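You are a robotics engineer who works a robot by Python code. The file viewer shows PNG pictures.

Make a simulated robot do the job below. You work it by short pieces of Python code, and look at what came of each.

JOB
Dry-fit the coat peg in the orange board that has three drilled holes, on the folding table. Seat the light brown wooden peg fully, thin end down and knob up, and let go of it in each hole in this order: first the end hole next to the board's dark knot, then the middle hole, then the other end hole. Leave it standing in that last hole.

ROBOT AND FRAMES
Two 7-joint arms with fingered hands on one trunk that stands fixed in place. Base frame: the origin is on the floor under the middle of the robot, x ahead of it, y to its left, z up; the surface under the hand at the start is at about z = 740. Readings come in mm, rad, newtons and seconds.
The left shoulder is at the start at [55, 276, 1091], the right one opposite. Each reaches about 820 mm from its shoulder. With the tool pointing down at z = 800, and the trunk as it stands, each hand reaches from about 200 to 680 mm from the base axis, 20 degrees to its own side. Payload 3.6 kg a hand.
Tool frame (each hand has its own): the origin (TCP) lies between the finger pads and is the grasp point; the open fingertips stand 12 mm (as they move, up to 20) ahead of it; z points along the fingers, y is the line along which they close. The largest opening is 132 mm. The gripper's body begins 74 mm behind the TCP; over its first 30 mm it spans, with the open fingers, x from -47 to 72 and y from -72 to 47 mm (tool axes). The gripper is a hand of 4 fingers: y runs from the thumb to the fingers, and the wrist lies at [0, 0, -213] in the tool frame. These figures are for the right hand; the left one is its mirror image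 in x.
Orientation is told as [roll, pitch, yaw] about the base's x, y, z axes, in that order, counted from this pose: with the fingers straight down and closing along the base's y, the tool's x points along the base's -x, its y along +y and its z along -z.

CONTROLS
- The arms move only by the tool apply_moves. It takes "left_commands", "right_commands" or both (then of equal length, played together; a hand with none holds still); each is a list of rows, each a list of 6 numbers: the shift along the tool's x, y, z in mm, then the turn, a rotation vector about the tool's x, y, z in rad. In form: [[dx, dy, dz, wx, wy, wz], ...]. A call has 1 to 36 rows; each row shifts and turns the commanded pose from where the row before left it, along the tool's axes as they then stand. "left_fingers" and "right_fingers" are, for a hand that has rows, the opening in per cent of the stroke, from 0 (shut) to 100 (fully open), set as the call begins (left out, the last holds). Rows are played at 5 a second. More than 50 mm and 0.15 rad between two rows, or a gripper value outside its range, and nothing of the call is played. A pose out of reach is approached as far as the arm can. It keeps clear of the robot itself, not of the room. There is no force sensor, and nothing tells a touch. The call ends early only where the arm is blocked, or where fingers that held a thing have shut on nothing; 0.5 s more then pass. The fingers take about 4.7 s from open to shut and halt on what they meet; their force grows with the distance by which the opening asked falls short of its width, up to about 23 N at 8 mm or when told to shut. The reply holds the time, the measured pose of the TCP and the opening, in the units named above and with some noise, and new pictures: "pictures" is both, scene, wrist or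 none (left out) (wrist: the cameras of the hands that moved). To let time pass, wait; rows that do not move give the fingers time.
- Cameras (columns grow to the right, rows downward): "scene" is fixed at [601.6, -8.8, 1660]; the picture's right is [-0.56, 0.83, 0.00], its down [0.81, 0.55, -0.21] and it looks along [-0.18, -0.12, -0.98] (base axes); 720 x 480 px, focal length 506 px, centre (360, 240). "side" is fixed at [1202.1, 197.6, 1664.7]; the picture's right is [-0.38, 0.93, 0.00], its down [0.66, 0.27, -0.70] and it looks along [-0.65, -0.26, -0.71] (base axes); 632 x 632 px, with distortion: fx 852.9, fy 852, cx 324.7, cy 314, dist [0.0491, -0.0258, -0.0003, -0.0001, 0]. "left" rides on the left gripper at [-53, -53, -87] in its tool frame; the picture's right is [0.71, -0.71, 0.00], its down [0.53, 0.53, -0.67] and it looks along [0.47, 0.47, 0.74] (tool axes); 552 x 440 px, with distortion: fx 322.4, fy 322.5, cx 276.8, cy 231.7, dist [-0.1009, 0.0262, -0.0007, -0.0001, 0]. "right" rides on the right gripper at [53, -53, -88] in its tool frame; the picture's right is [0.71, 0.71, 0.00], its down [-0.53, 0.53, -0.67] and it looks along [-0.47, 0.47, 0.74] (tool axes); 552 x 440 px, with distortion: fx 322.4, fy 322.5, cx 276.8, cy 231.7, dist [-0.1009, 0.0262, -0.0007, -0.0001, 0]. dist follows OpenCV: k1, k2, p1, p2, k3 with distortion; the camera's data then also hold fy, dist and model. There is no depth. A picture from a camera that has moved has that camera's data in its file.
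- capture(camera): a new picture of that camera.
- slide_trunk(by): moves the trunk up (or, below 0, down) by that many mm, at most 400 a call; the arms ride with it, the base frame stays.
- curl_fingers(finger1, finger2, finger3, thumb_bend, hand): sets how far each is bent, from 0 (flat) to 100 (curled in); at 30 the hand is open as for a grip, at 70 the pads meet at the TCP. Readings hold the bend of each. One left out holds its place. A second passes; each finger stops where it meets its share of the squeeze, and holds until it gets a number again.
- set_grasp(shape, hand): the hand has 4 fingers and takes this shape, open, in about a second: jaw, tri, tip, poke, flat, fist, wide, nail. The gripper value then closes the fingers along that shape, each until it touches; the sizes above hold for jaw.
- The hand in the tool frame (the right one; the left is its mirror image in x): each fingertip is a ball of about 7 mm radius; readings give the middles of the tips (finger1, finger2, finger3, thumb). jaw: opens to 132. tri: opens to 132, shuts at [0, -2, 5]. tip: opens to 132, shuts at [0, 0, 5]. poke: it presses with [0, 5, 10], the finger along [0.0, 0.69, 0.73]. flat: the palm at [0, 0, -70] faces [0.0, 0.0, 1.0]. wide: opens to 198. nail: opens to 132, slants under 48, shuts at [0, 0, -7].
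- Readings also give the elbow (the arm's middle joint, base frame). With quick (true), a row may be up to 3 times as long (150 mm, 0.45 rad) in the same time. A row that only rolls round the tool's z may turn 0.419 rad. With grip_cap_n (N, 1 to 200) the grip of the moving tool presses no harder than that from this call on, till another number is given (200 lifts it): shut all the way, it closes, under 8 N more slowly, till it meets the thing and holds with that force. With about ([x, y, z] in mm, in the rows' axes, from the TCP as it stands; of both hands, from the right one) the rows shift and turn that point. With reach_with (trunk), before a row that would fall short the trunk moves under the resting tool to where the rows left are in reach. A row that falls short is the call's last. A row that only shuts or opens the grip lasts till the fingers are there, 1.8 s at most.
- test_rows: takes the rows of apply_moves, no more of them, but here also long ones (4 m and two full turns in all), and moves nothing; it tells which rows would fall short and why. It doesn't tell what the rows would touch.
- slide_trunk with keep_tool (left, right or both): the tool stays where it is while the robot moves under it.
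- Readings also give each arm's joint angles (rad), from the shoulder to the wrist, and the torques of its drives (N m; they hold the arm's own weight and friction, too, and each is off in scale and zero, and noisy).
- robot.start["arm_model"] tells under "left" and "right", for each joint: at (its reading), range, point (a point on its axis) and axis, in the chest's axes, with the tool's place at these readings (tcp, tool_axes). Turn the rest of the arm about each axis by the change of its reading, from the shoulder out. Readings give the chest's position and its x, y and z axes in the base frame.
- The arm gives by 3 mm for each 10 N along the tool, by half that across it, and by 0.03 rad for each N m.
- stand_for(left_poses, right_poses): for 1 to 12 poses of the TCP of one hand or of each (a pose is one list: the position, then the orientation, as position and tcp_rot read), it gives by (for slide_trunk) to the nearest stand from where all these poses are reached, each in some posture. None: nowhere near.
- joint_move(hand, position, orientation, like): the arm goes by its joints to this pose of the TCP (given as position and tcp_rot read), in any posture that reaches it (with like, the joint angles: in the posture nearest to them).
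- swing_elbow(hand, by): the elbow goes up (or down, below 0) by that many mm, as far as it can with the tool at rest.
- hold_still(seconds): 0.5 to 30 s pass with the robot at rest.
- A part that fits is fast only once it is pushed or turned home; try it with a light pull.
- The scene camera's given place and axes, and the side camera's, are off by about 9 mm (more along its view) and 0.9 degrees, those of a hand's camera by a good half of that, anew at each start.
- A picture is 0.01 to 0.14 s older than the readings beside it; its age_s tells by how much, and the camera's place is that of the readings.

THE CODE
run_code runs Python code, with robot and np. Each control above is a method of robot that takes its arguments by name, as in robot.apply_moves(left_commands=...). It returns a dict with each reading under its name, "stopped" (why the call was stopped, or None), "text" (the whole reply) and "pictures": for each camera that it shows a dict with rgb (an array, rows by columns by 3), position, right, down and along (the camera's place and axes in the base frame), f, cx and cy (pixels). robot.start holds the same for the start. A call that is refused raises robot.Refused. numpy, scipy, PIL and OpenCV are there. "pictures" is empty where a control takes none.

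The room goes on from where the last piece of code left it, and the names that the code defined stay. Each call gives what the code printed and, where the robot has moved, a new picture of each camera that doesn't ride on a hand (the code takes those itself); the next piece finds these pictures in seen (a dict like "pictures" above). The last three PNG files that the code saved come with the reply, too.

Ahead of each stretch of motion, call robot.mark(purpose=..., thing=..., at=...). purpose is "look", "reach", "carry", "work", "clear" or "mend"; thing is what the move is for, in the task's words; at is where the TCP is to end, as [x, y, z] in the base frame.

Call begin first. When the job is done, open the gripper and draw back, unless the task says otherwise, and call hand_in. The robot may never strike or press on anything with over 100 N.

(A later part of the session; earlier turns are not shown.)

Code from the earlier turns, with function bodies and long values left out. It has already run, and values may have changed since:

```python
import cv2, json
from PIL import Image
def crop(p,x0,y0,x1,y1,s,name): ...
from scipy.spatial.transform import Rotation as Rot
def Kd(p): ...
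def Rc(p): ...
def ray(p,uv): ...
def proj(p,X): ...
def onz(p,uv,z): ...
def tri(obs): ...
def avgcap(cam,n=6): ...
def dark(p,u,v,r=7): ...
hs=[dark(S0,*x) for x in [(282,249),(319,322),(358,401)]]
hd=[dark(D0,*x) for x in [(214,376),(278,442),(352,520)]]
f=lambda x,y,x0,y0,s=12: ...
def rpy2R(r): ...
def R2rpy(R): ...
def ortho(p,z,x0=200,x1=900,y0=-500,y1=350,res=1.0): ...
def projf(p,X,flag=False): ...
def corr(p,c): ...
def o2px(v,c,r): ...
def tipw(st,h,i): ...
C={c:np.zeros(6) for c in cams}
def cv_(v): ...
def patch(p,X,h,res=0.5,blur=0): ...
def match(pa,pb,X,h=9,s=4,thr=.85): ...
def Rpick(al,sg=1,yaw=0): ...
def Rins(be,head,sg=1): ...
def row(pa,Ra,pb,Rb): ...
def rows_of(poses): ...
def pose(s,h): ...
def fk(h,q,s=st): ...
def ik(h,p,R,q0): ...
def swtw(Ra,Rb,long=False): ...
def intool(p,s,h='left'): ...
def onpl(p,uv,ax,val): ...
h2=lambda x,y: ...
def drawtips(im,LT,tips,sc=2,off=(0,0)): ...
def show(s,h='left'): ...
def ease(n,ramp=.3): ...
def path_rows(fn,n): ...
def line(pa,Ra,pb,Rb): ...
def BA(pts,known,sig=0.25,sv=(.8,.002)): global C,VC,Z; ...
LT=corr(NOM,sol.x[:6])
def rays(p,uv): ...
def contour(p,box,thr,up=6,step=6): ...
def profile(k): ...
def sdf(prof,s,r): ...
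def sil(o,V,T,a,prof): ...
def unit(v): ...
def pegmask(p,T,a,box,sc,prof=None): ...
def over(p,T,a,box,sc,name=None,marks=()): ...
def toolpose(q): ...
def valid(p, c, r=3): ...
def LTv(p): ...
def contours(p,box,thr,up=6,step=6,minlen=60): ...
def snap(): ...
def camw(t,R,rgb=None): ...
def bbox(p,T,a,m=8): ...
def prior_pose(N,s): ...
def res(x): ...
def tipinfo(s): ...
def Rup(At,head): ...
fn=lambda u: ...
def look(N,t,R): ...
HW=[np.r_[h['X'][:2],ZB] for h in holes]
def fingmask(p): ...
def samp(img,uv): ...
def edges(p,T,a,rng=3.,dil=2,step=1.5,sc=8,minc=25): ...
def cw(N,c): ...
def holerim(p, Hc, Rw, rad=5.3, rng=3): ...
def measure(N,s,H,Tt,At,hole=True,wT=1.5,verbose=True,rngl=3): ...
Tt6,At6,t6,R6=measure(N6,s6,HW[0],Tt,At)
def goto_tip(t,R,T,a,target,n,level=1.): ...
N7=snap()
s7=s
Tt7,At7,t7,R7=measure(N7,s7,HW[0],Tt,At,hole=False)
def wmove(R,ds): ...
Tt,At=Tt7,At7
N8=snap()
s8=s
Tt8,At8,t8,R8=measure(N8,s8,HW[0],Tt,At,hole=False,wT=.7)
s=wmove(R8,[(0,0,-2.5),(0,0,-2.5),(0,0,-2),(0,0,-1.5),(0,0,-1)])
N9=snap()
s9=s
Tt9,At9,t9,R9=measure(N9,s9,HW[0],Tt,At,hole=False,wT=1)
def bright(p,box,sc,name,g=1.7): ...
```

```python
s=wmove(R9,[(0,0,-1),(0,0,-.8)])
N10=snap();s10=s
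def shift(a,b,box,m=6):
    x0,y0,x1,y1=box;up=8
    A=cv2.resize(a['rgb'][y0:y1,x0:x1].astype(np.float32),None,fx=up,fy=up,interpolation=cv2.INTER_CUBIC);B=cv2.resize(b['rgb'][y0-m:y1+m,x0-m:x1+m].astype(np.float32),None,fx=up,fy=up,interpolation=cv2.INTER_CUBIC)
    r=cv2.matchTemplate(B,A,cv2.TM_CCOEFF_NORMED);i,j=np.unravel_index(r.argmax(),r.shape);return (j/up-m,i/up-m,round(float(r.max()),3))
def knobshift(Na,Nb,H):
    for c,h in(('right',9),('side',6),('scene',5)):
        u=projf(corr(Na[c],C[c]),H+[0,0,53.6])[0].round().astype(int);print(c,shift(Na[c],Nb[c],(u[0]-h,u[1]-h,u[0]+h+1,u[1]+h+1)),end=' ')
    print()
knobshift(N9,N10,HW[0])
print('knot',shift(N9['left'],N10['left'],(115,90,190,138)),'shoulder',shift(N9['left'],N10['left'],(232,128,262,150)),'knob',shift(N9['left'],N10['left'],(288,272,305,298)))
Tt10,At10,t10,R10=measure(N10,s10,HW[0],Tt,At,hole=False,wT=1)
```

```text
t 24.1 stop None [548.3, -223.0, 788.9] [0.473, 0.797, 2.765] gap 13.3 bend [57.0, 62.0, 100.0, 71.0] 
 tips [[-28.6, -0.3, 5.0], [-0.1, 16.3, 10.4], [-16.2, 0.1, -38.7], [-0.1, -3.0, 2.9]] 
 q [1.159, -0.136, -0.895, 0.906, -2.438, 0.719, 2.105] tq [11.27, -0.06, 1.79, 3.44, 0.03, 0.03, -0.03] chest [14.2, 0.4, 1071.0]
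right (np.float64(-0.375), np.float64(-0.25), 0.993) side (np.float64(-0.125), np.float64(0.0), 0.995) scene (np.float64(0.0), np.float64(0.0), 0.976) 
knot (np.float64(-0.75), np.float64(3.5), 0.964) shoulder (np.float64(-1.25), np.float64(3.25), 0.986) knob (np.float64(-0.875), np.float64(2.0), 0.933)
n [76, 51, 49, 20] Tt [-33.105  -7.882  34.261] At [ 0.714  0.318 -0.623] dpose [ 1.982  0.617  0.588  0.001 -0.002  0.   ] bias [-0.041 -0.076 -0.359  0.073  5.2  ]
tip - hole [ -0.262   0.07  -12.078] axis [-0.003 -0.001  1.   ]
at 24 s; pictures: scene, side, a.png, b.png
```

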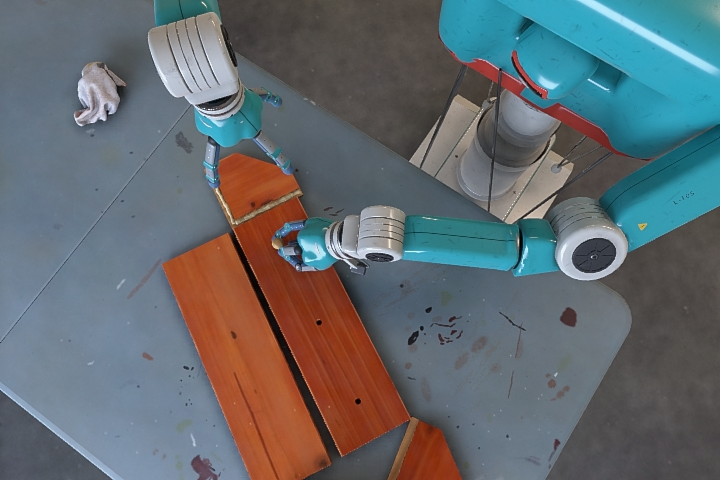

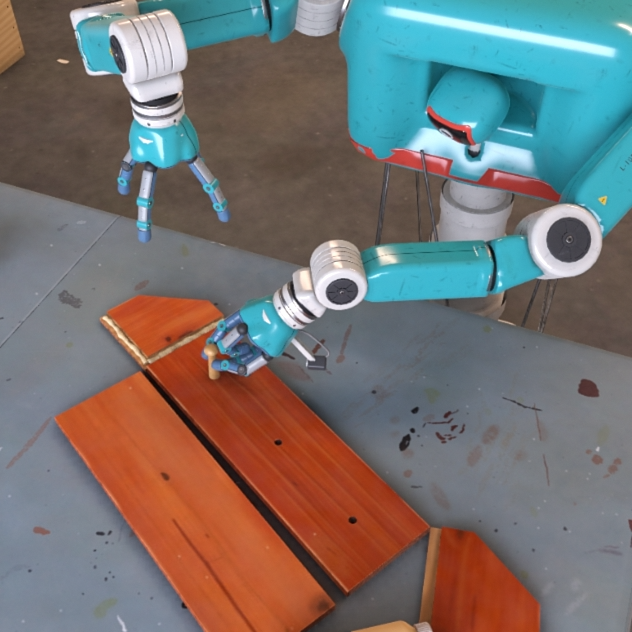

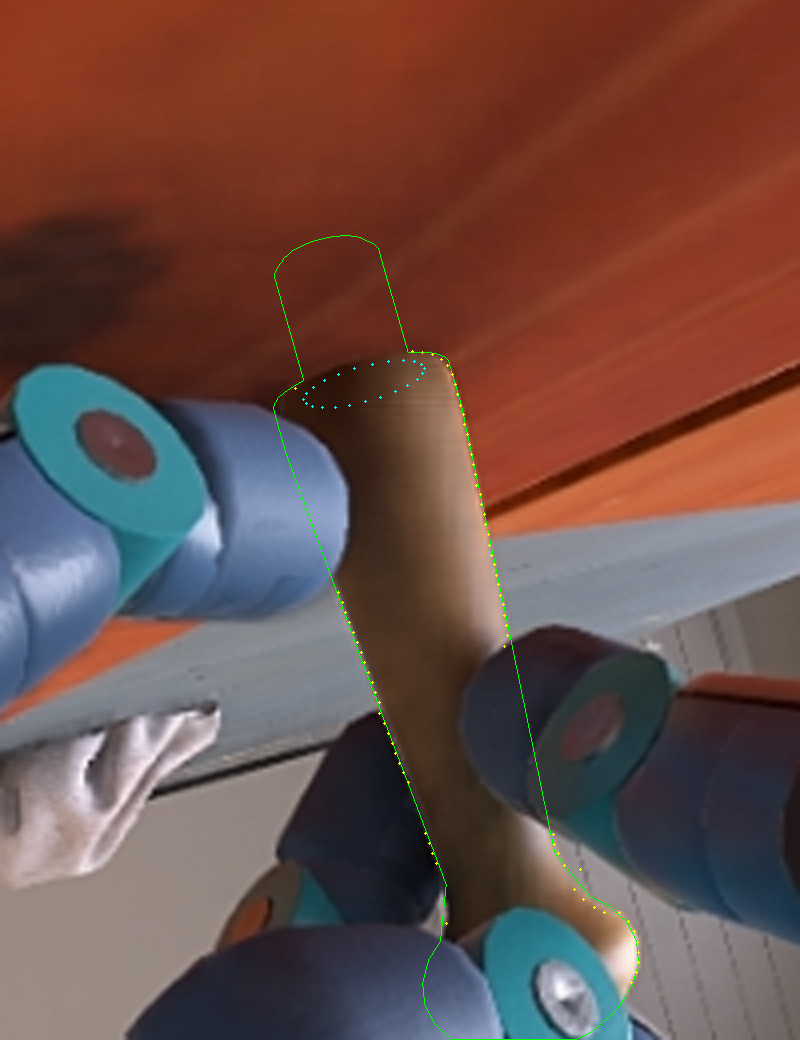

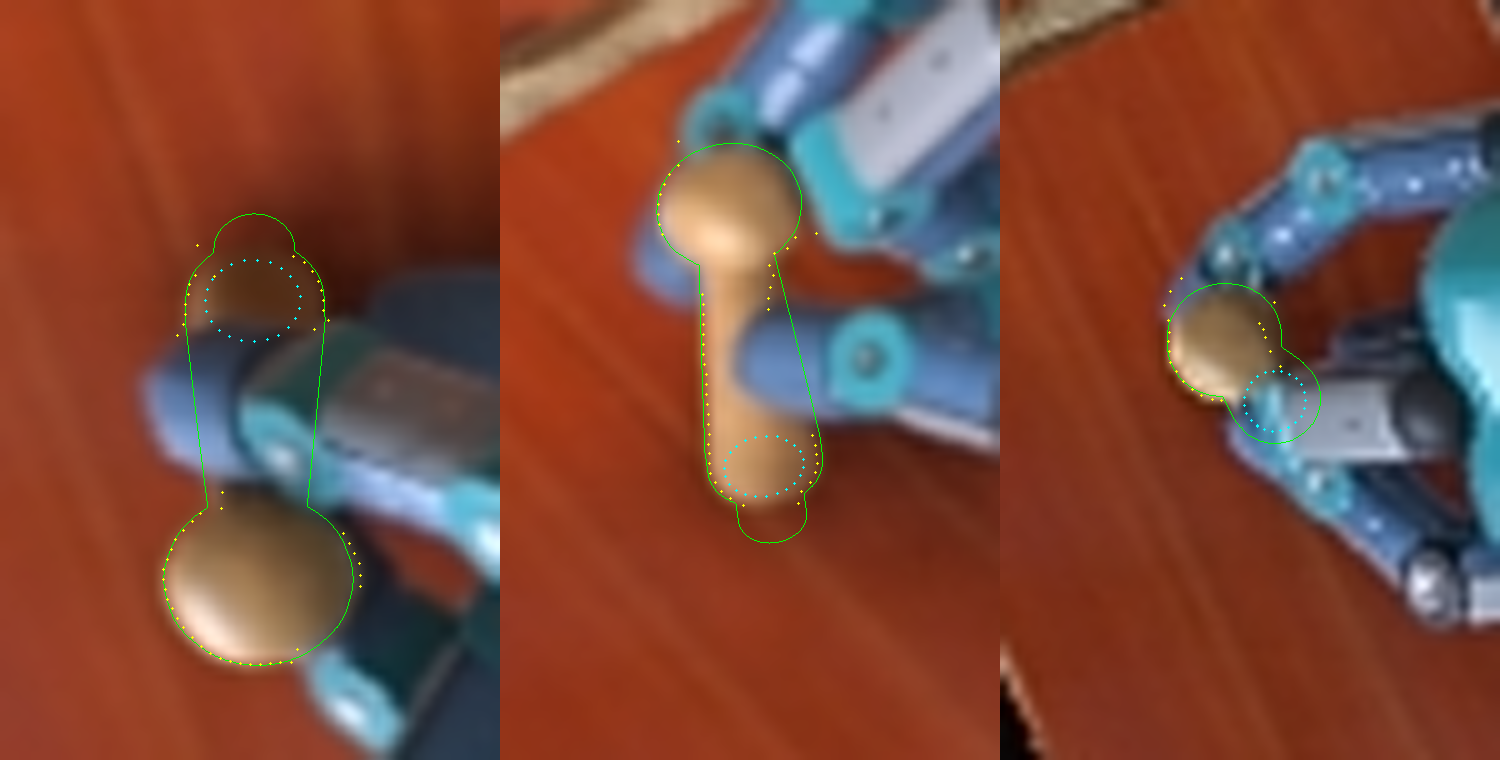

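```python
robot.mark(purpose='clear',thing='wooden peg, seated in the end hole next to the dark knot',at=t10.tolist())
s=robot.curl_fingers(finger2=57,thumb_bend=59,hand='left');show(s)
N11=snap();s11=s
knobshift(N10,N11,HW[0])
Tt11,At11,t11,R11=measure(N11,s11,HW[0],Tt10,At10,hole=False,wT=1.5)
Tt,At=Tt11,At11;tipinfo(s)
```

```text
t 25.4 stop None [549.5, -223.1, 788.3] [0.472, 0.794, 2.765] gap 22.6 bend [57.0, 55.0, 100.0, 59.0] 
 tips [[-28.6, -0.3, 5.0], [0.0, 30.4, 7.1], [-16.2, 0.1, -38.7], [-0.4, -25.0, 5.6]] 
 q [1.159, -0.136, -0.895, 0.902, -2.438, 0.719, 2.105] tq [12.67, -0.81, 2.44, 4.52, -0.01, -0.43, 0.04] chest [14.5, 0.3, 1071.0]
right (np.float64(-0.375), np.float64(-0.25), 0.862) side (np.float64(0.375), np.float64(0.125), 0.801) scene (np.float64(0.125), np.float64(0.125), 0.926) 
n [101, 60, 64, 29] Tt [-32.101  -7.07   34.186] At [ 0.712  0.319 -0.625] dpose [ 1.03   0.347  0.039  0.001 -0.003  0.   ] bias [-0.079 -0.19  -0.347 -0.088  5.2  ]
tip - hole [  0.364   0.    -12.579] axis [-0.004 -0.001  1.   ]
[-28.6, -0.3, 5.0] s 22.9 off [-12.81   -0.538 -14.875] 19.6
[0.0, 30.4, 7.1] s 51.8 off [-4.769 20.949  5.264] 22.1
[-16.2, 0.1, -38.7] s 59.2 off [-26.25  -11.717 -35.902] 46.0
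[-0.4, -25.0, 5.6] s 34.7 off [  6.963 -29.014  -6.881] 30.6
at 25 s; pictures: scene, side, a.png, b.png
```

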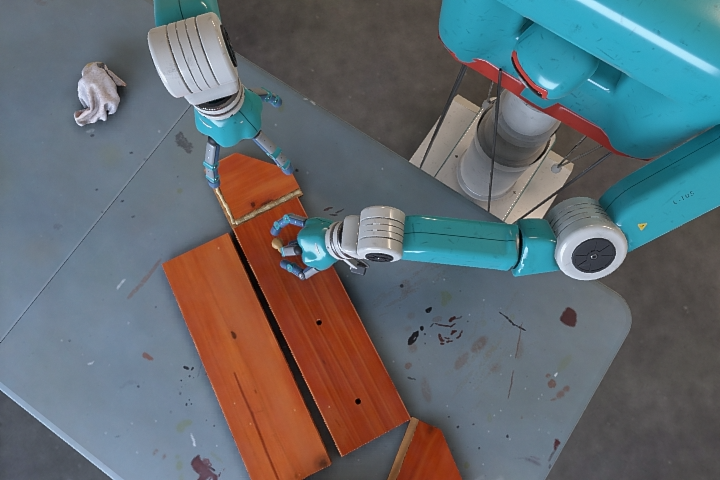

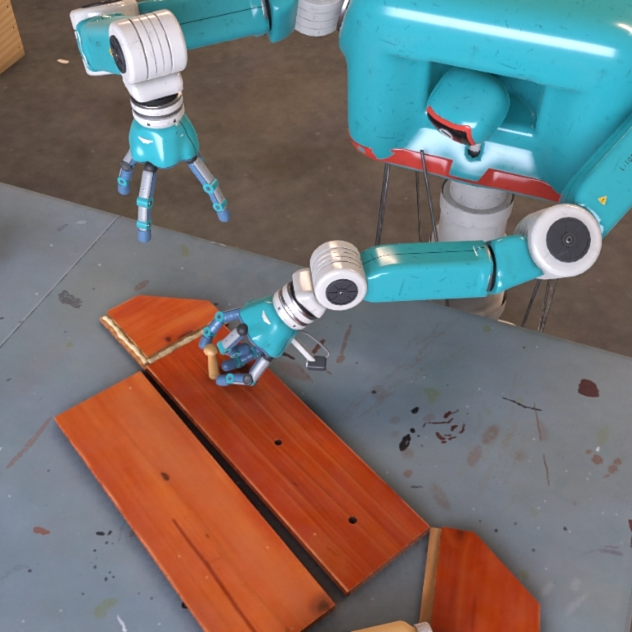

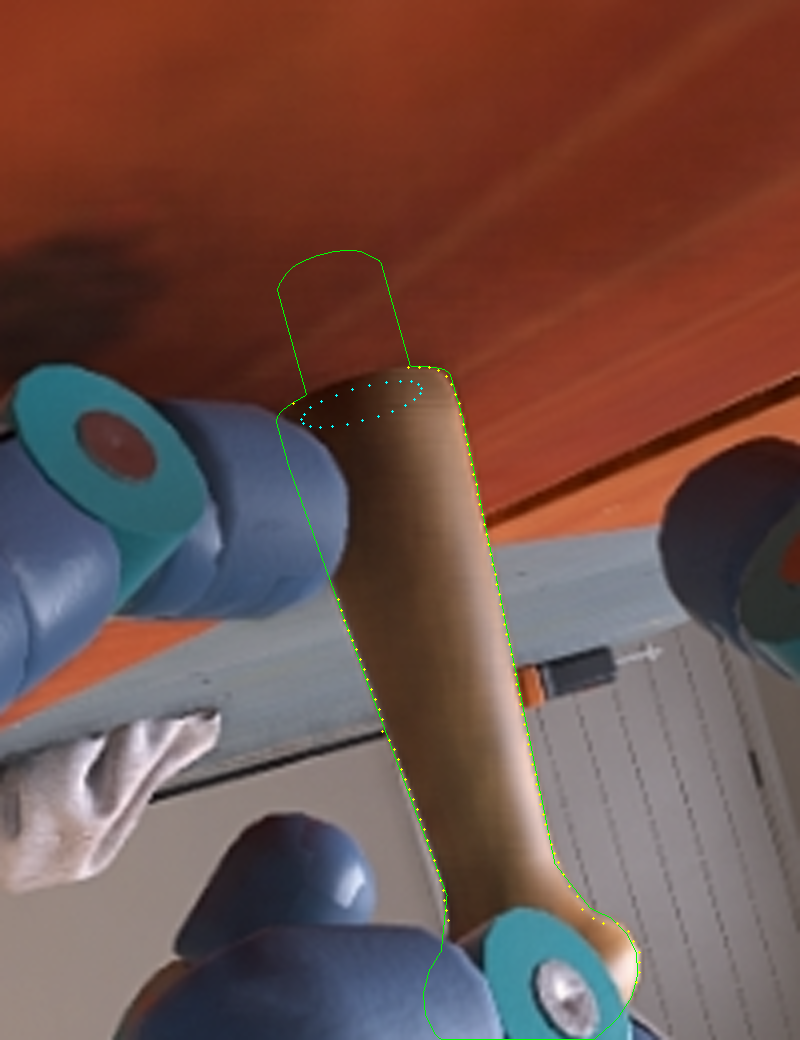

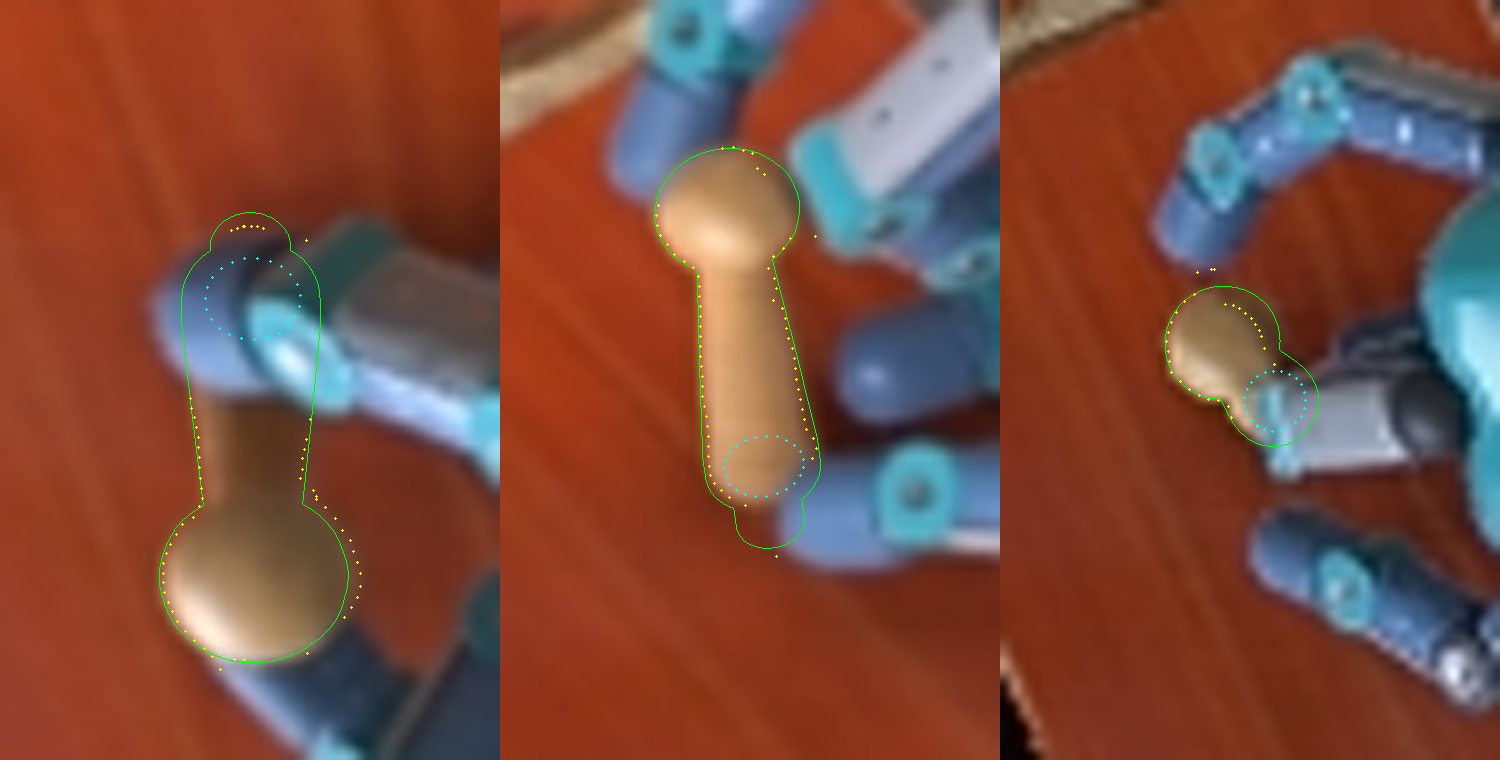

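```python
AtS=unit([.755,.06,-.652]);TtS=np.array([0,.5,6])-48*AtS
Rn=Rup(AtS,-57);tipw_=t11+R11@Tt11;pn=tipw_-Rn@TtS;print(t11,pn)
robot.mark(purpose='reach',thing='wooden peg, standing in the first hole',at=pn.tolist())
rows=path_rows(line(t11,R11,pn,Rn),5)
t=robot.test_rows(left_commands=rows)['text'];print(t)
if t.startswith('every row'):
    s=robot.apply_moves(left_commands=rows);show(s)
    N12=snap();s12=s
    Tt,At,t12,R12=measure(N12,s12,HW[0],TtS,AtS,hole=False,wT=1.5,rngl=6);tipinfo(s)
    sp=(np.array([0,0,6])-Tt)@At;print(sp,Tt+sp*At)
```

```text
[ 549.088 -222.211  787.978] [ 545.164 -227.201  793.355]
rows 5 max mm 2.1 max rad 0.085
every row is in reach
left fingertips at the last pose, as now bent (base frame): [[534.0, -217.0, 768.0], [522.0, -251.0, 790.0], [521.0, -195.0, 806.0], [566.0, -217.0, 788.0]]
t 26.9 stop None [543.6, -228.1, 793.0] [0.094, 0.857, 2.271] gap 22.6 bend [57.0, 56.0, 100.0, 59.0] 
 tips [[-28.6, -0.3, 5.0], [-0.5, 29.9, 4.7], [-16.2, 0.1, -38.7], [-0.4, -25.0, 5.6]] 
 q [1.23, -0.124, -0.986, 0.89, -2.37, 0.73, 1.843] tq [12.11, 0.53, 2.86, 4.28, -0.13, -0.3, 0.05] chest [14.5, 0.4, 1071.0]
n [114, 68, 48, 27] Tt [-35.782  -2.701  36.533] At [ 0.757  0.063 -0.651] dpose [ 2.054  0.589 -0.097  0.001 -0.003  0.   ] bias [-0.073  0.07  -0.089  0.047  5.2  ]
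tip - hole [  0.073   0.239 -12.398] axis [-0.004 -0.003  1.   ]
[-28.6, -0.3, 5.0] s 26.1 off [-12.572   0.75  -14.551] 19.2
[-0.5, 29.9, 4.7] s 49.5 off [-2.159 29.471  0.354] 29.6
[-16.2, 0.1, -38.7] s 63.9 off [-28.809  -1.244 -33.632] 44.3
[-0.4, -25.0, 5.6] s 45.5 off [  0.955 -25.177  -1.337] 25.2
47.11518452393912 [-0.126  0.28   5.88 ]
at 27 s; pictures: scene, side, a.png, b.png
```

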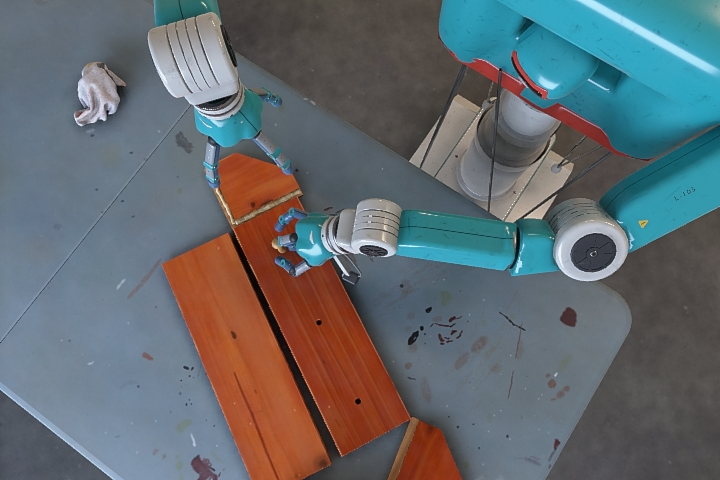

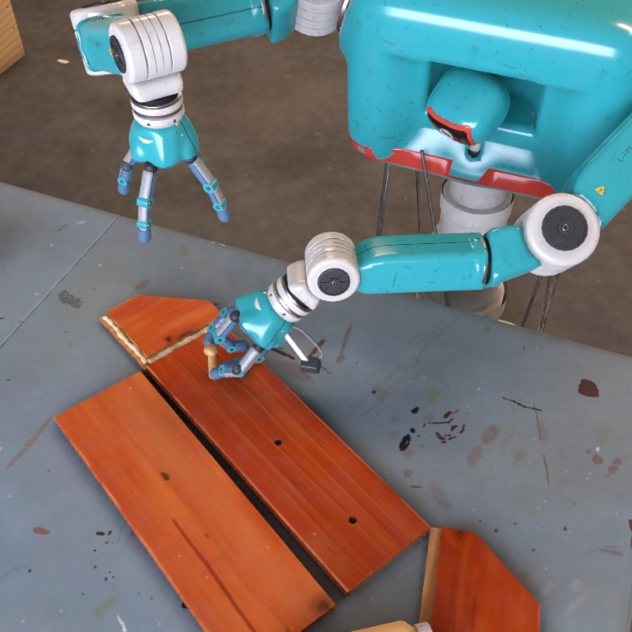

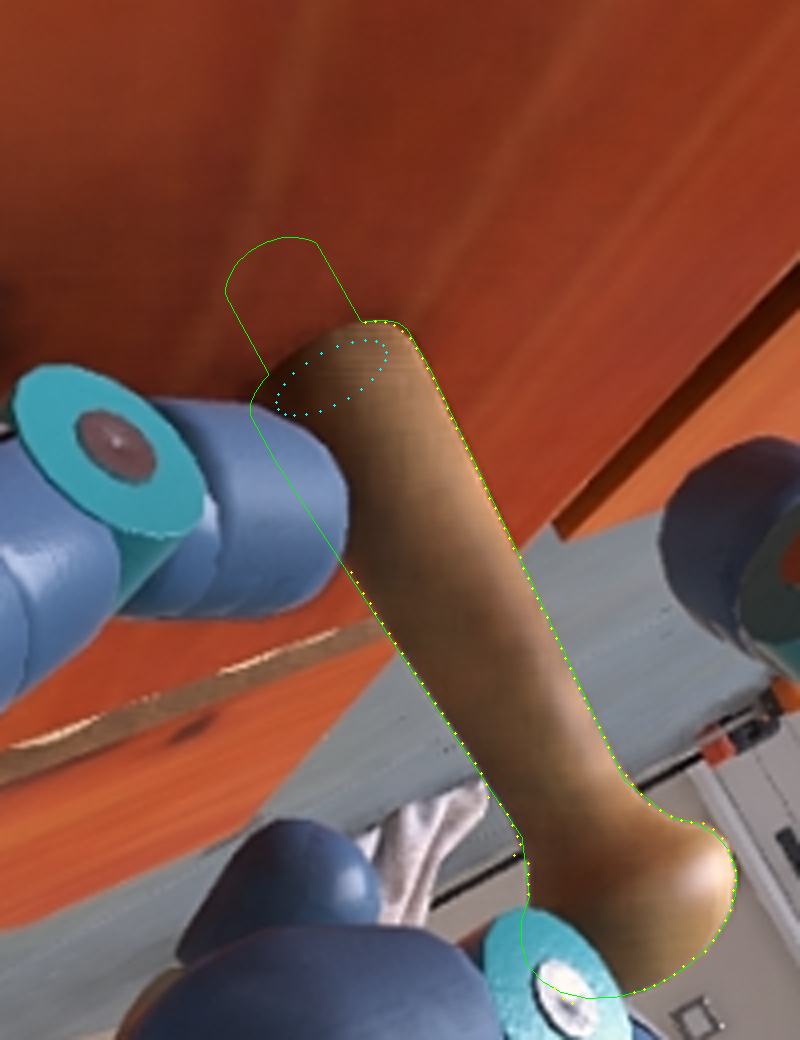

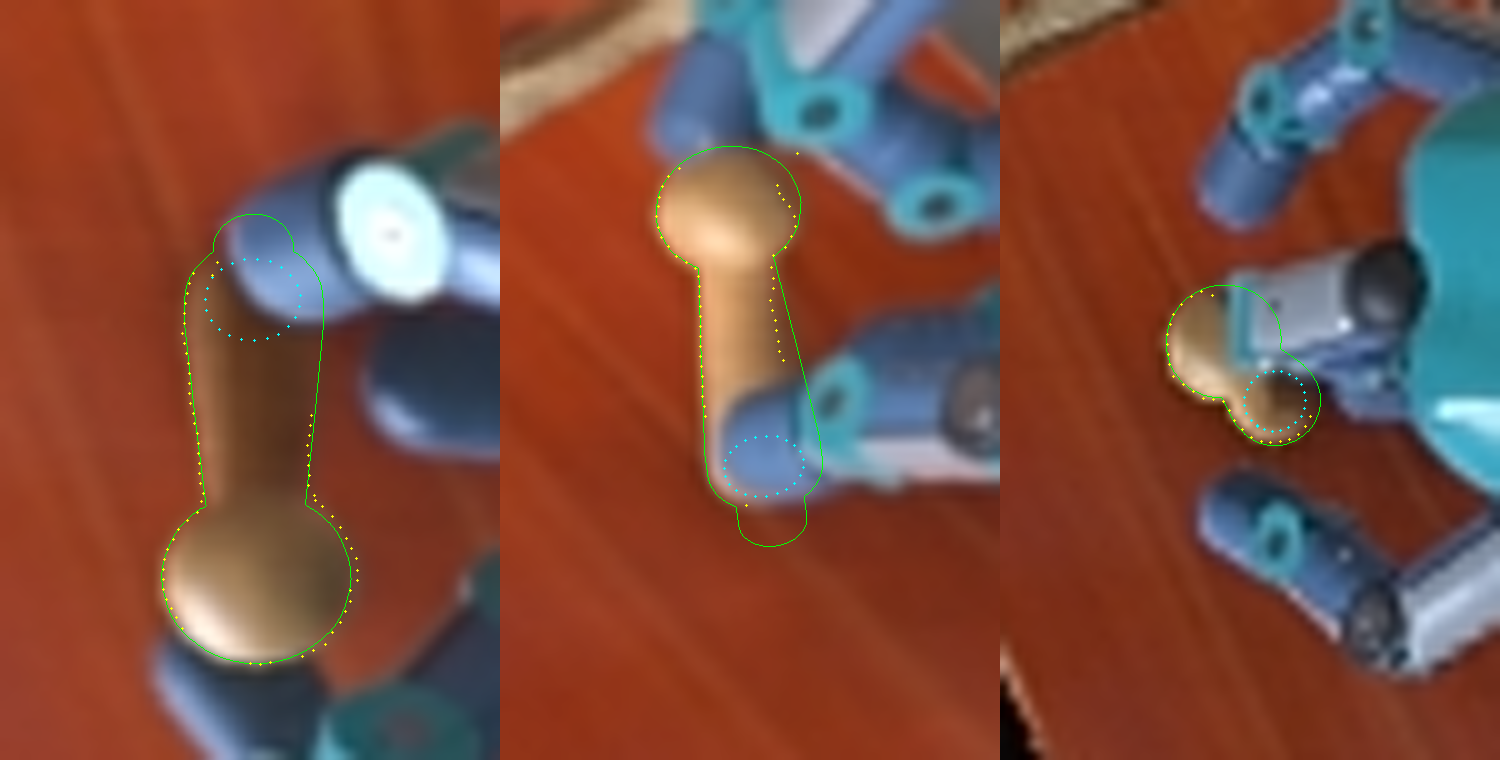

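```python
s=robot.curl_fingers(finger2=68,thumb_bend=67.5,hand='left');show(s)
N13=snap();s13=s
knobshift(N12,N13,HW[0])
Tt,At,t13,R13=measure(N13,s13,HW[0],Tt,At,hole=False,wT=1.5,rngl=5);tipinfo(s)
im=cv2.resize(N13['left']['rgb'][170:310,200:360],None,fx=6,fy=6,interpolation=cv2.INTER_CUBIC);drawtips(im,LT,s['left_fingertips'],6,(200,170));Image.fromarray(im).save('c.png')
```

```text
t 27.9 stop None [543.6, -228.0, 792.9] [0.095, 0.857, 2.274] gap 15.6 bend [57.0, 66.0, 100.0, 67.0] 
 tips [[-28.6, -0.3, 5.0], [0.0, 11.6, 6.1], [-16.2, 0.1, -38.7], [-0.1, -12.3, 5.8]] 
 q [1.23, -0.124, -0.984, 0.89, -2.37, 0.73, 1.843] tq [12.66, -0.08, 2.63, 3.81, -0.07, -0.42, 0.04] chest [14.5, 0.3, 1071.0]
right (np.float64(0.0), np.float64(0.5), 0.915) side (np.float64(0.25), np.float64(0.125), 0.908) scene (np.float64(0.0), np.float64(-0.25), 0.972) 
n [96, 56, 54, 16] Tt [-35.638  -2.528  36.751] At [ 0.755  0.054 -0.654] dpose [ 1.648  0.415  0.368  0.001 -0.001  0.   ] bias [-0.048 -0.001 -0.256  0.08   5.2  ]
tip - hole [ -0.483  -0.238 -12.015] axis [0.005 0.006 1.   ]
[-28.6, -0.3, 5.0] s 26.2 off [-12.73    0.822 -14.639] 19.4
[0.0, 11.6, 6.1] s 47.7 off [-0.372 11.567  0.52 ] 11.6
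[-16.2, 0.1, -38.7] s 64.1 off [-28.977  -0.815 -33.543] 44.3
[-0.1, -12.3, 5.8] s 46.5 off [  0.405 -12.27   -0.54 ] 12.3
at 28 s; pictures: scene, side, a.png, b.png, c.png
```

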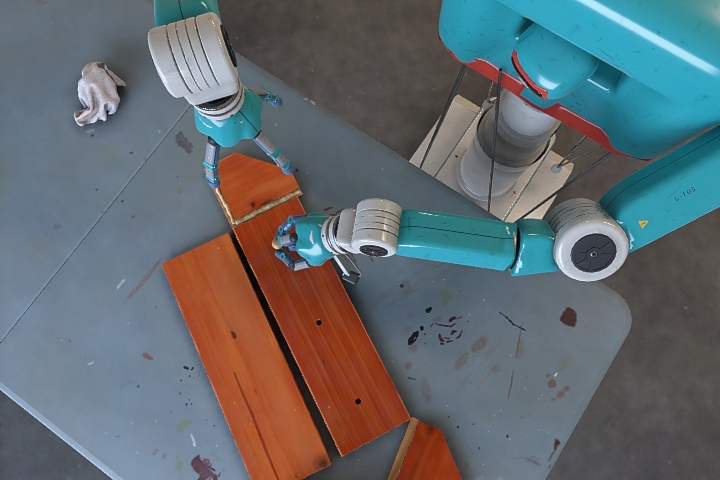

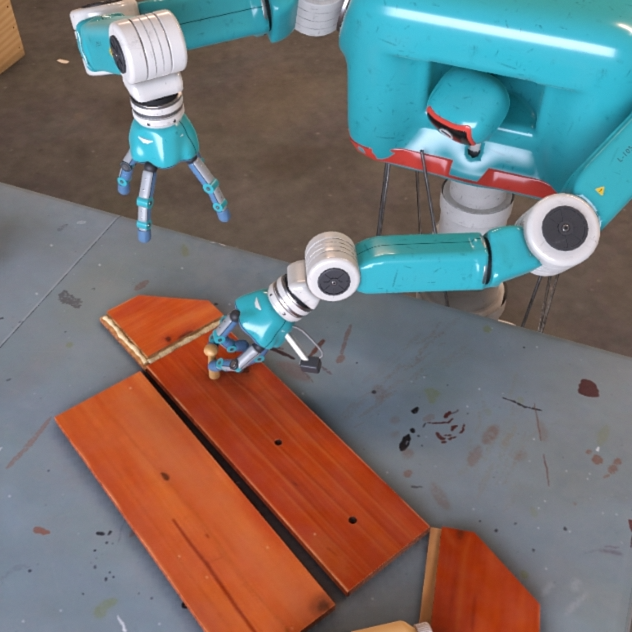

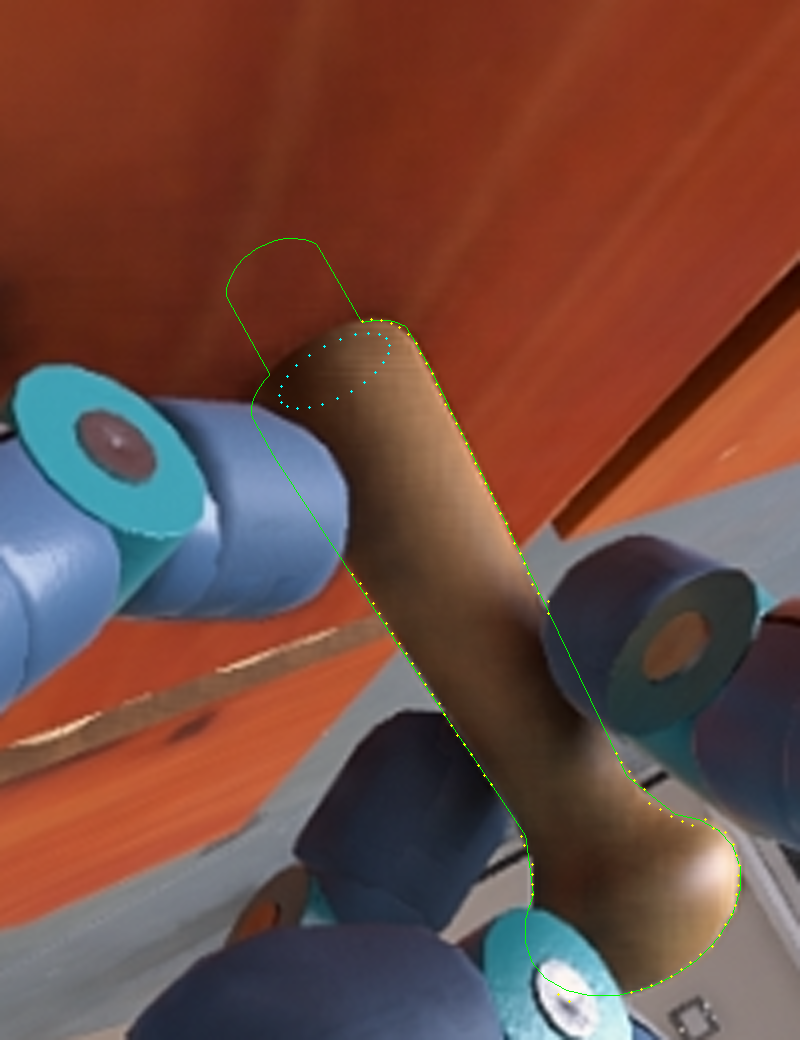

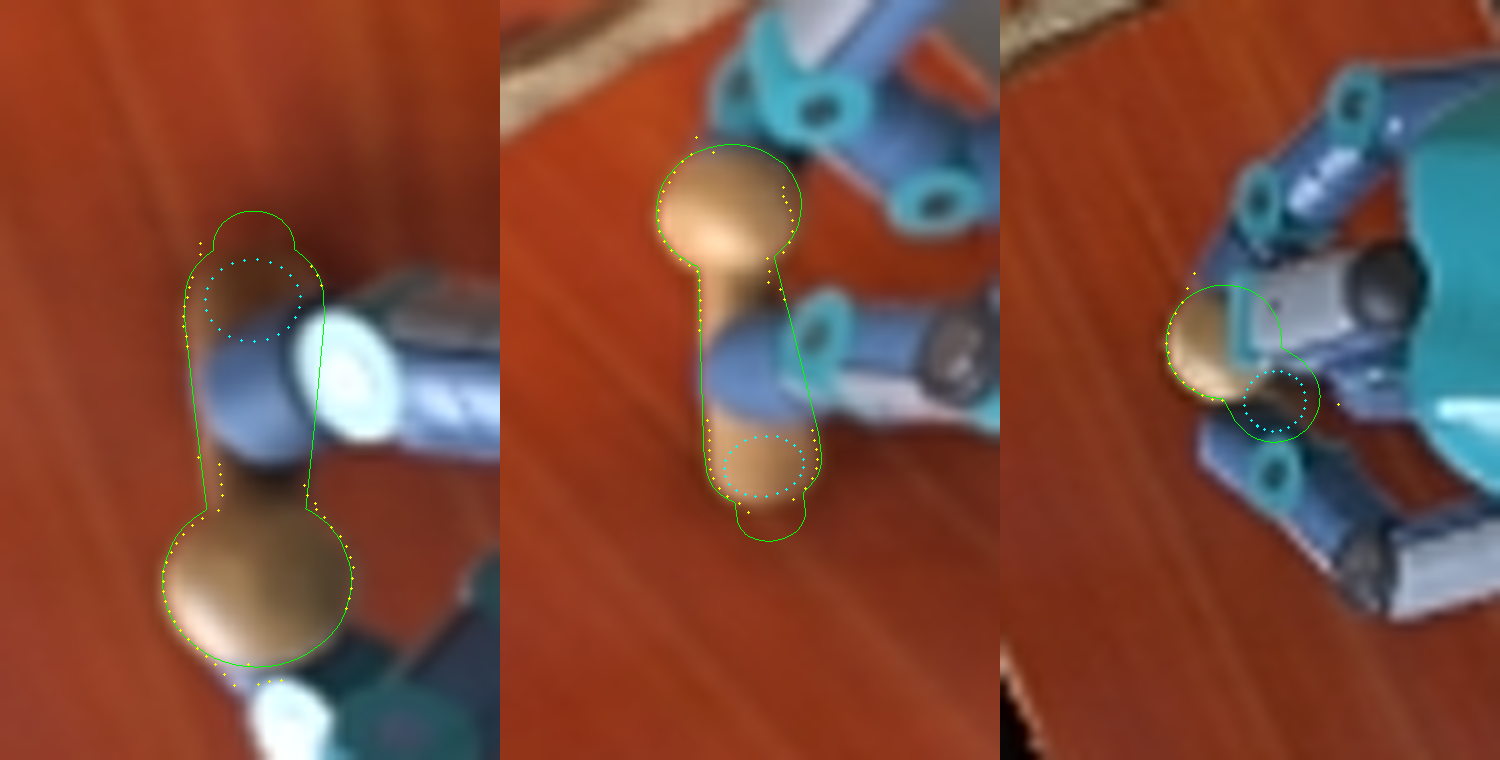

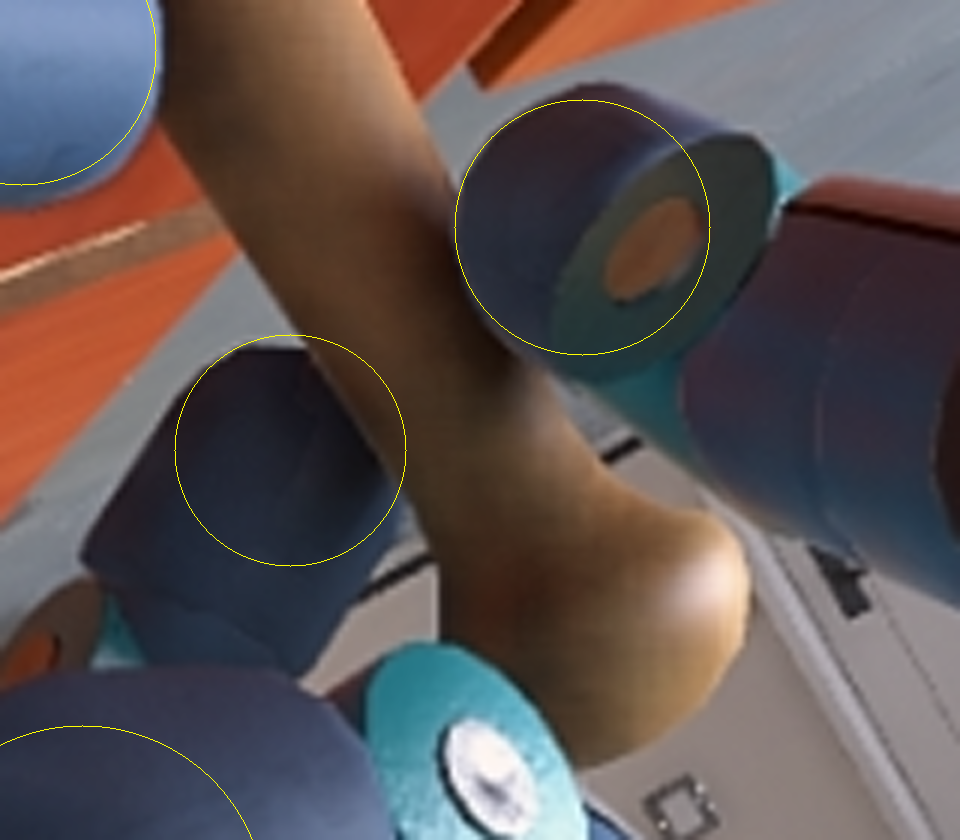

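```python
s=robot.curl_fingers(finger2=69,thumb_bend=68.8,hand='left');show(s)
N14=snap();s14=s
knobshift(N12,N14,HW[0])
Tt,At,t14,R14=measure(N14,s14,HW[0],Tt,At,hole=False,wT=1.5,rngl=5);tipinfo(s)
im=cv2.resize(N14['left']['rgb'][170:310,200:360],None,fx=6,fy=6,interpolation=cv2.INTER_CUBIC);drawtips(im,LT,s['left_fingertips'],6,(200,170));Image.fromarray(im).save('c.png')
def boardcheck(N,idx):
    for i in idx:
        print('hole',i,'scene',dark(N['scene'],*np.round(hs[i]).astype(int))-hs[i],'side',dark(N['side'],*np.round(hd[i]).astype(int))-hd[i])
boardcheck(N14,(1,2))
```

```text
t 29.2 stop None [543.5, -228.1, 793.0] [0.096, 0.857, 2.274] gap 14.4 bend [57.0, 66.0, 100.0, 67.0] 
 tips [[-28.6, -0.3, 5.0], [0.3, 11.3, 6.9], [-16.2, 0.1, -38.7], [0.1, -8.3, 2.9]] 
 q [1.23, -0.124, -0.984, 0.89, -2.37, 0.73, 1.843] tq [12.56, 0.03, 2.62, 3.22, -0.06, -0.37, 0.02] chest [14.4, 0.3, 1071.0]
right (np.float64(0.75), np.float64(-1.0), 0.912) side (np.float64(0.0), np.float64(-0.875), 0.847) scene (np.float64(0.125), np.float64(-1.25), 0.873) 
n [87, 51, 58, 15] Tt [-35.564  -3.084  36.843] At [ 0.748  0.097 -0.657] dpose [ 1.747  0.396  0.257  0.    -0.001  0.   ] bias [-0.053  0.057 -0.266  0.142  5.2  ]
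tip - hole [  0.034  -0.114 -12.044] axis [-0.034 -0.013  0.999]
[-28.6, -0.3, 5.0] s 26.4 off [-12.773   0.234 -14.508] 19.3
[0.3, 11.3, 6.9] s 47.9 off [0.06  9.757 1.504] 9.9
[-16.2, 0.1, -38.7] s 64.4 off [-28.801  -3.041 -33.238] 44.1
[0.1, -8.3, 2.9] s 48.5 off [-0.576 -9.899 -2.112] 10.1
hole 1 scene [-0.032 -0.012] side [0.004 0.004]
hole 2 scene [0.019 0.013] side [ 0.014 -0.008]
at 29 s; pictures: scene, side, a.png, b.png, c.png
```

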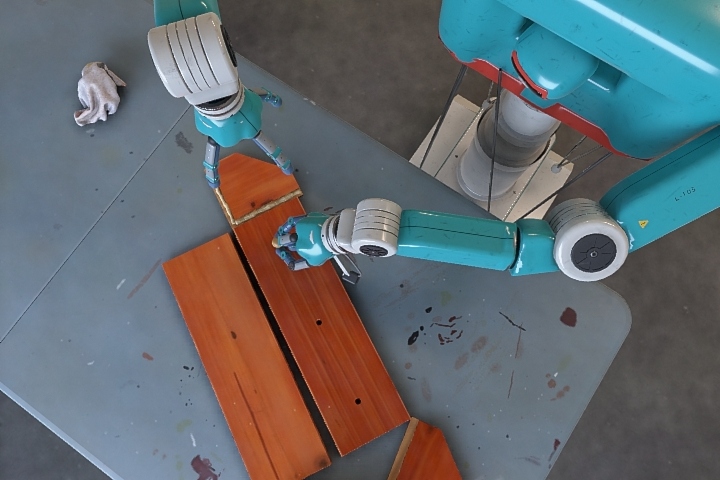

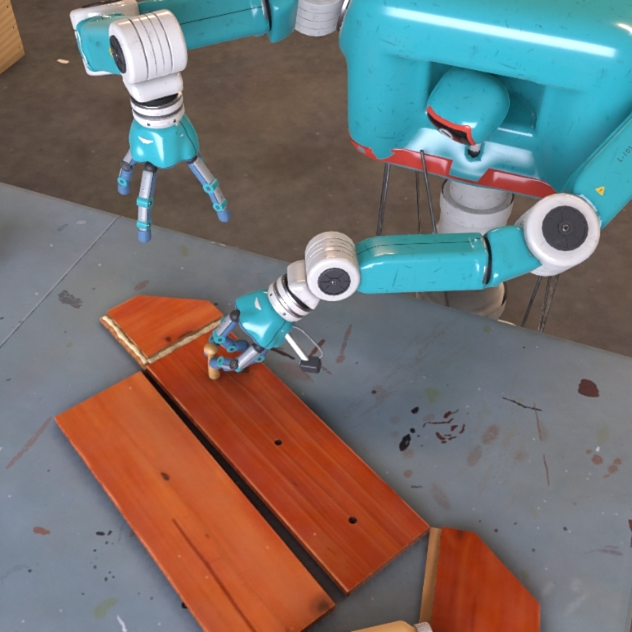

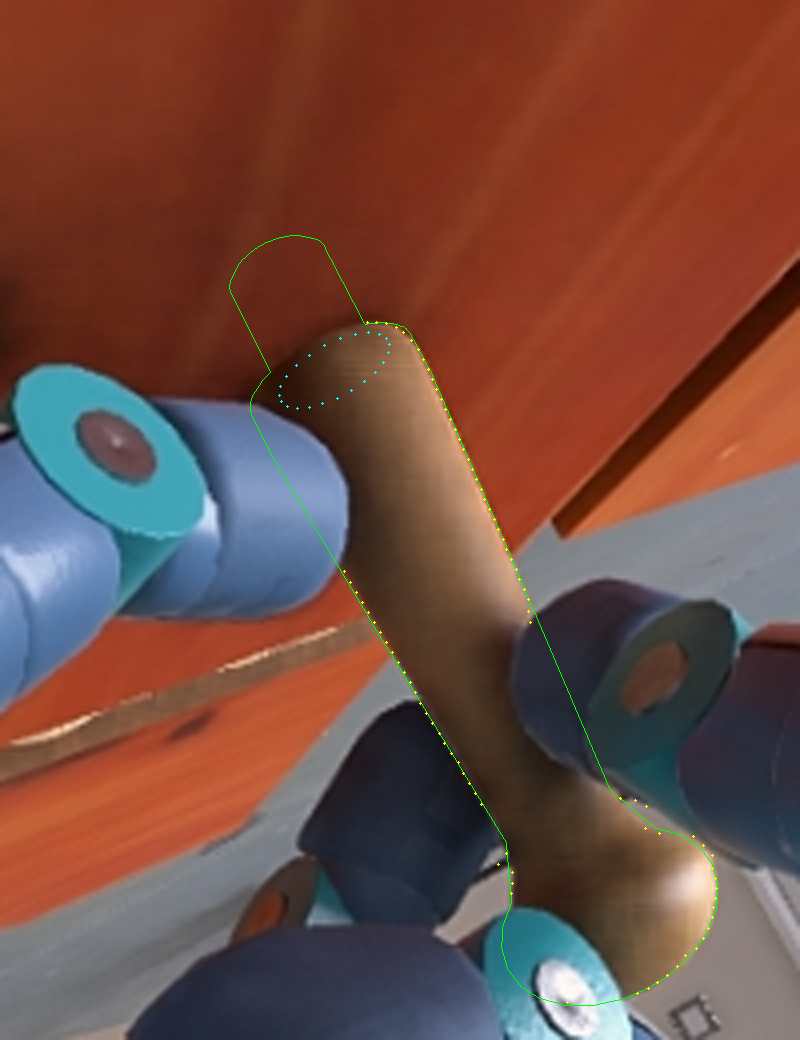

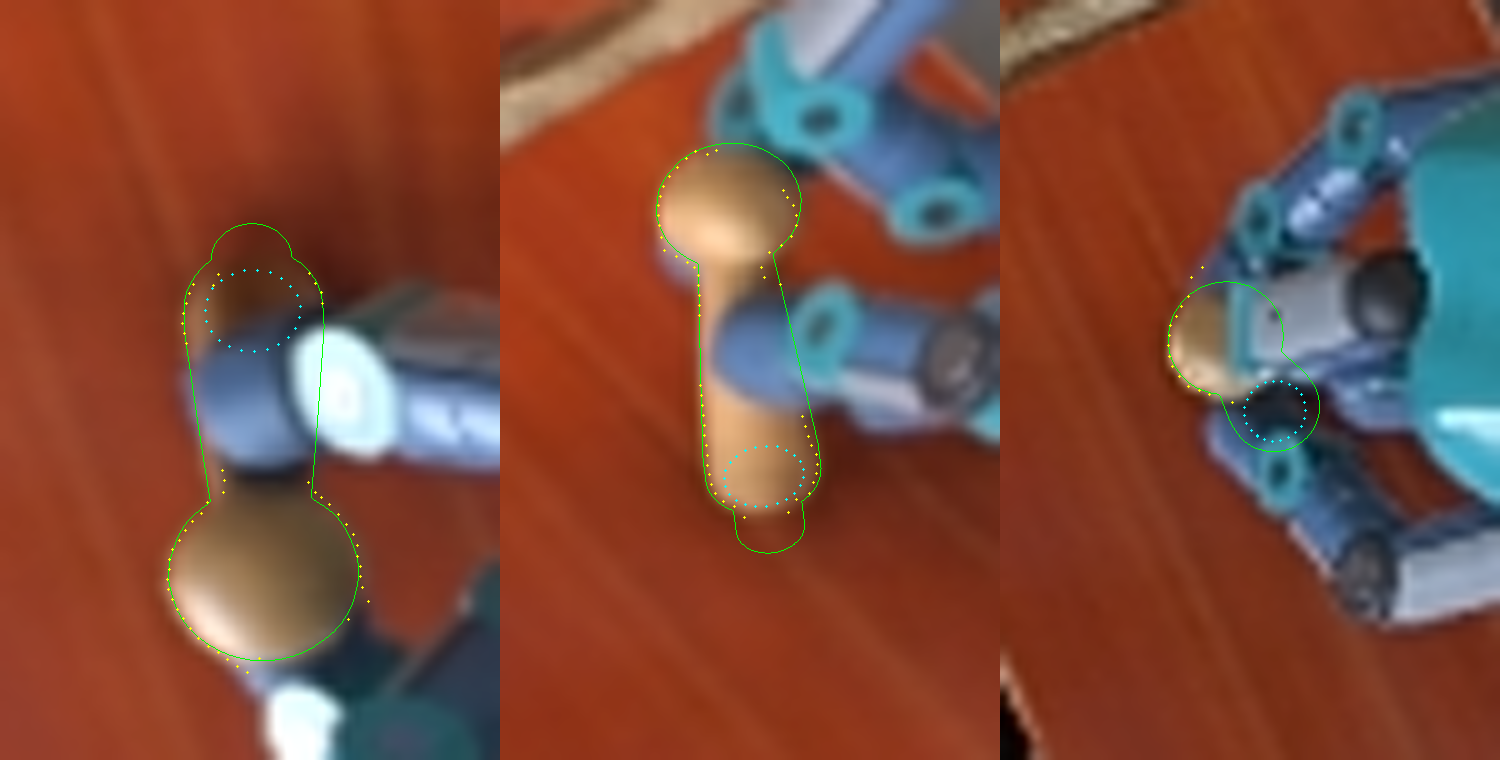

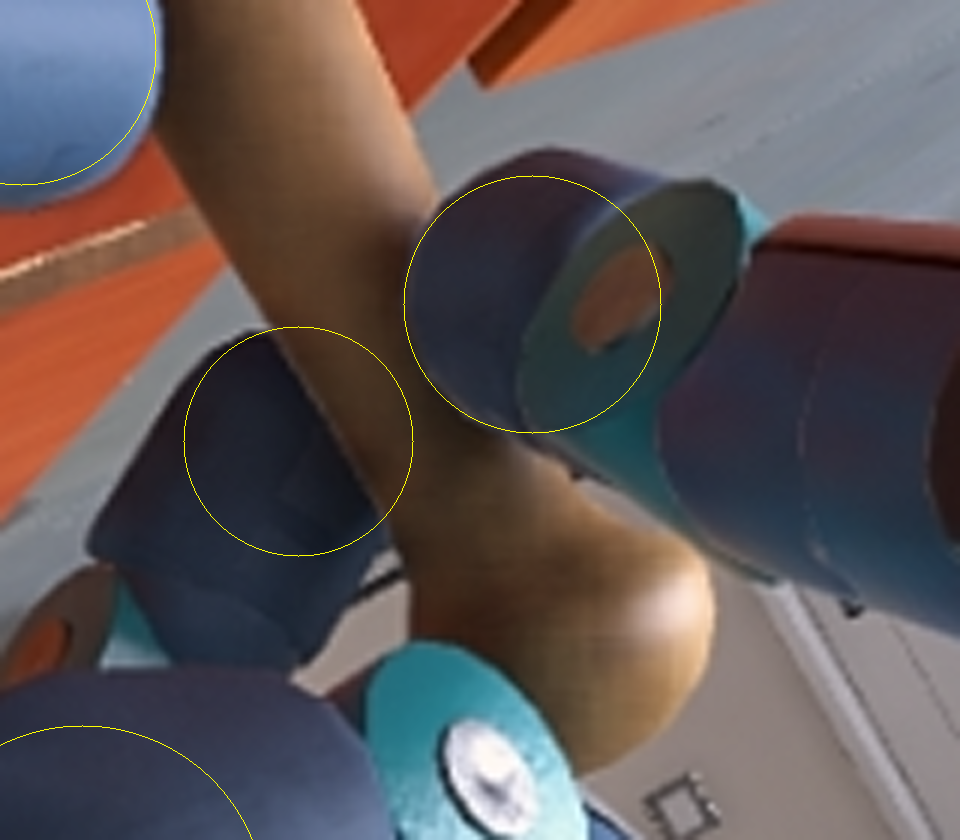

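```python
robot.mark(purpose='carry',thing='wooden peg, to the middle hole',at=(t14+HW[1]-HW[0]).tolist())
s=wmove(R14,[(1.0,.4,1),(.3,.1,2),(0,0,3),(0,0,3),(0,0,4),(0,0,5),(0,0,5)])
N15=snap();s15=s
boardcheck(N15,(1,2))
Tt,At,t15,R15=measure(N15,s15,HW[0],Tt,At,hole=True,wT=3,rngl=10);tipinfo(s)
```

```text
t 30.9 stop None [545.0, -227.7, 816.2] [0.095, 0.857, 2.272] gap 14.3 bend [57.0, 66.0, 100.0, 67.0] 
 tips [[-28.6, -0.3, 5.0], [0.1, 11.8, 6.6], [-16.2, 0.1, -38.7], [0.2, -7.5, 1.9]] 
 q [1.26, -0.108, -0.965, 0.93, -2.361, 0.775, 1.859] tq [12.93, 0.99, 2.64, 3.61, -0.02, -0.4, -0.03] chest [14.4, 0.4, 1071.0]
hole 1 scene [-0.044 -0.024] side [-0.033  0.02 ]
hole 2 scene [0.018 0.02 ] side [ 0.019 -0.009]
n [105, 56, 70, 15] Tt [-36.706  -5.518  35.469] At [ 0.762  0.15  -0.63 ] dpose [ 1.233  0.237 -0.142  0.     0.    -0.   ] bias [-0.093 -0.012 -0.158  0.075  4.807]
tip - hole [ 2.604  2.176 10.123] axis [-0.06  -0.069  0.996]
[-28.6, -0.3, 5.0] s 26.2 off [-11.821   1.289 -13.971] 18.3
[0.1, 11.8, 6.6] s 48.8 off [-0.381  9.985  1.919] 10.2
[-16.2, 0.1, -38.7] s 63.2 off [-27.64   -3.876 -34.308] 44.2
[0.2, -7.5, 1.9] s 49.0 off [-0.388 -9.336 -2.692] 9.7
at 31 s; pictures: scene, side, a.png, b.png
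```

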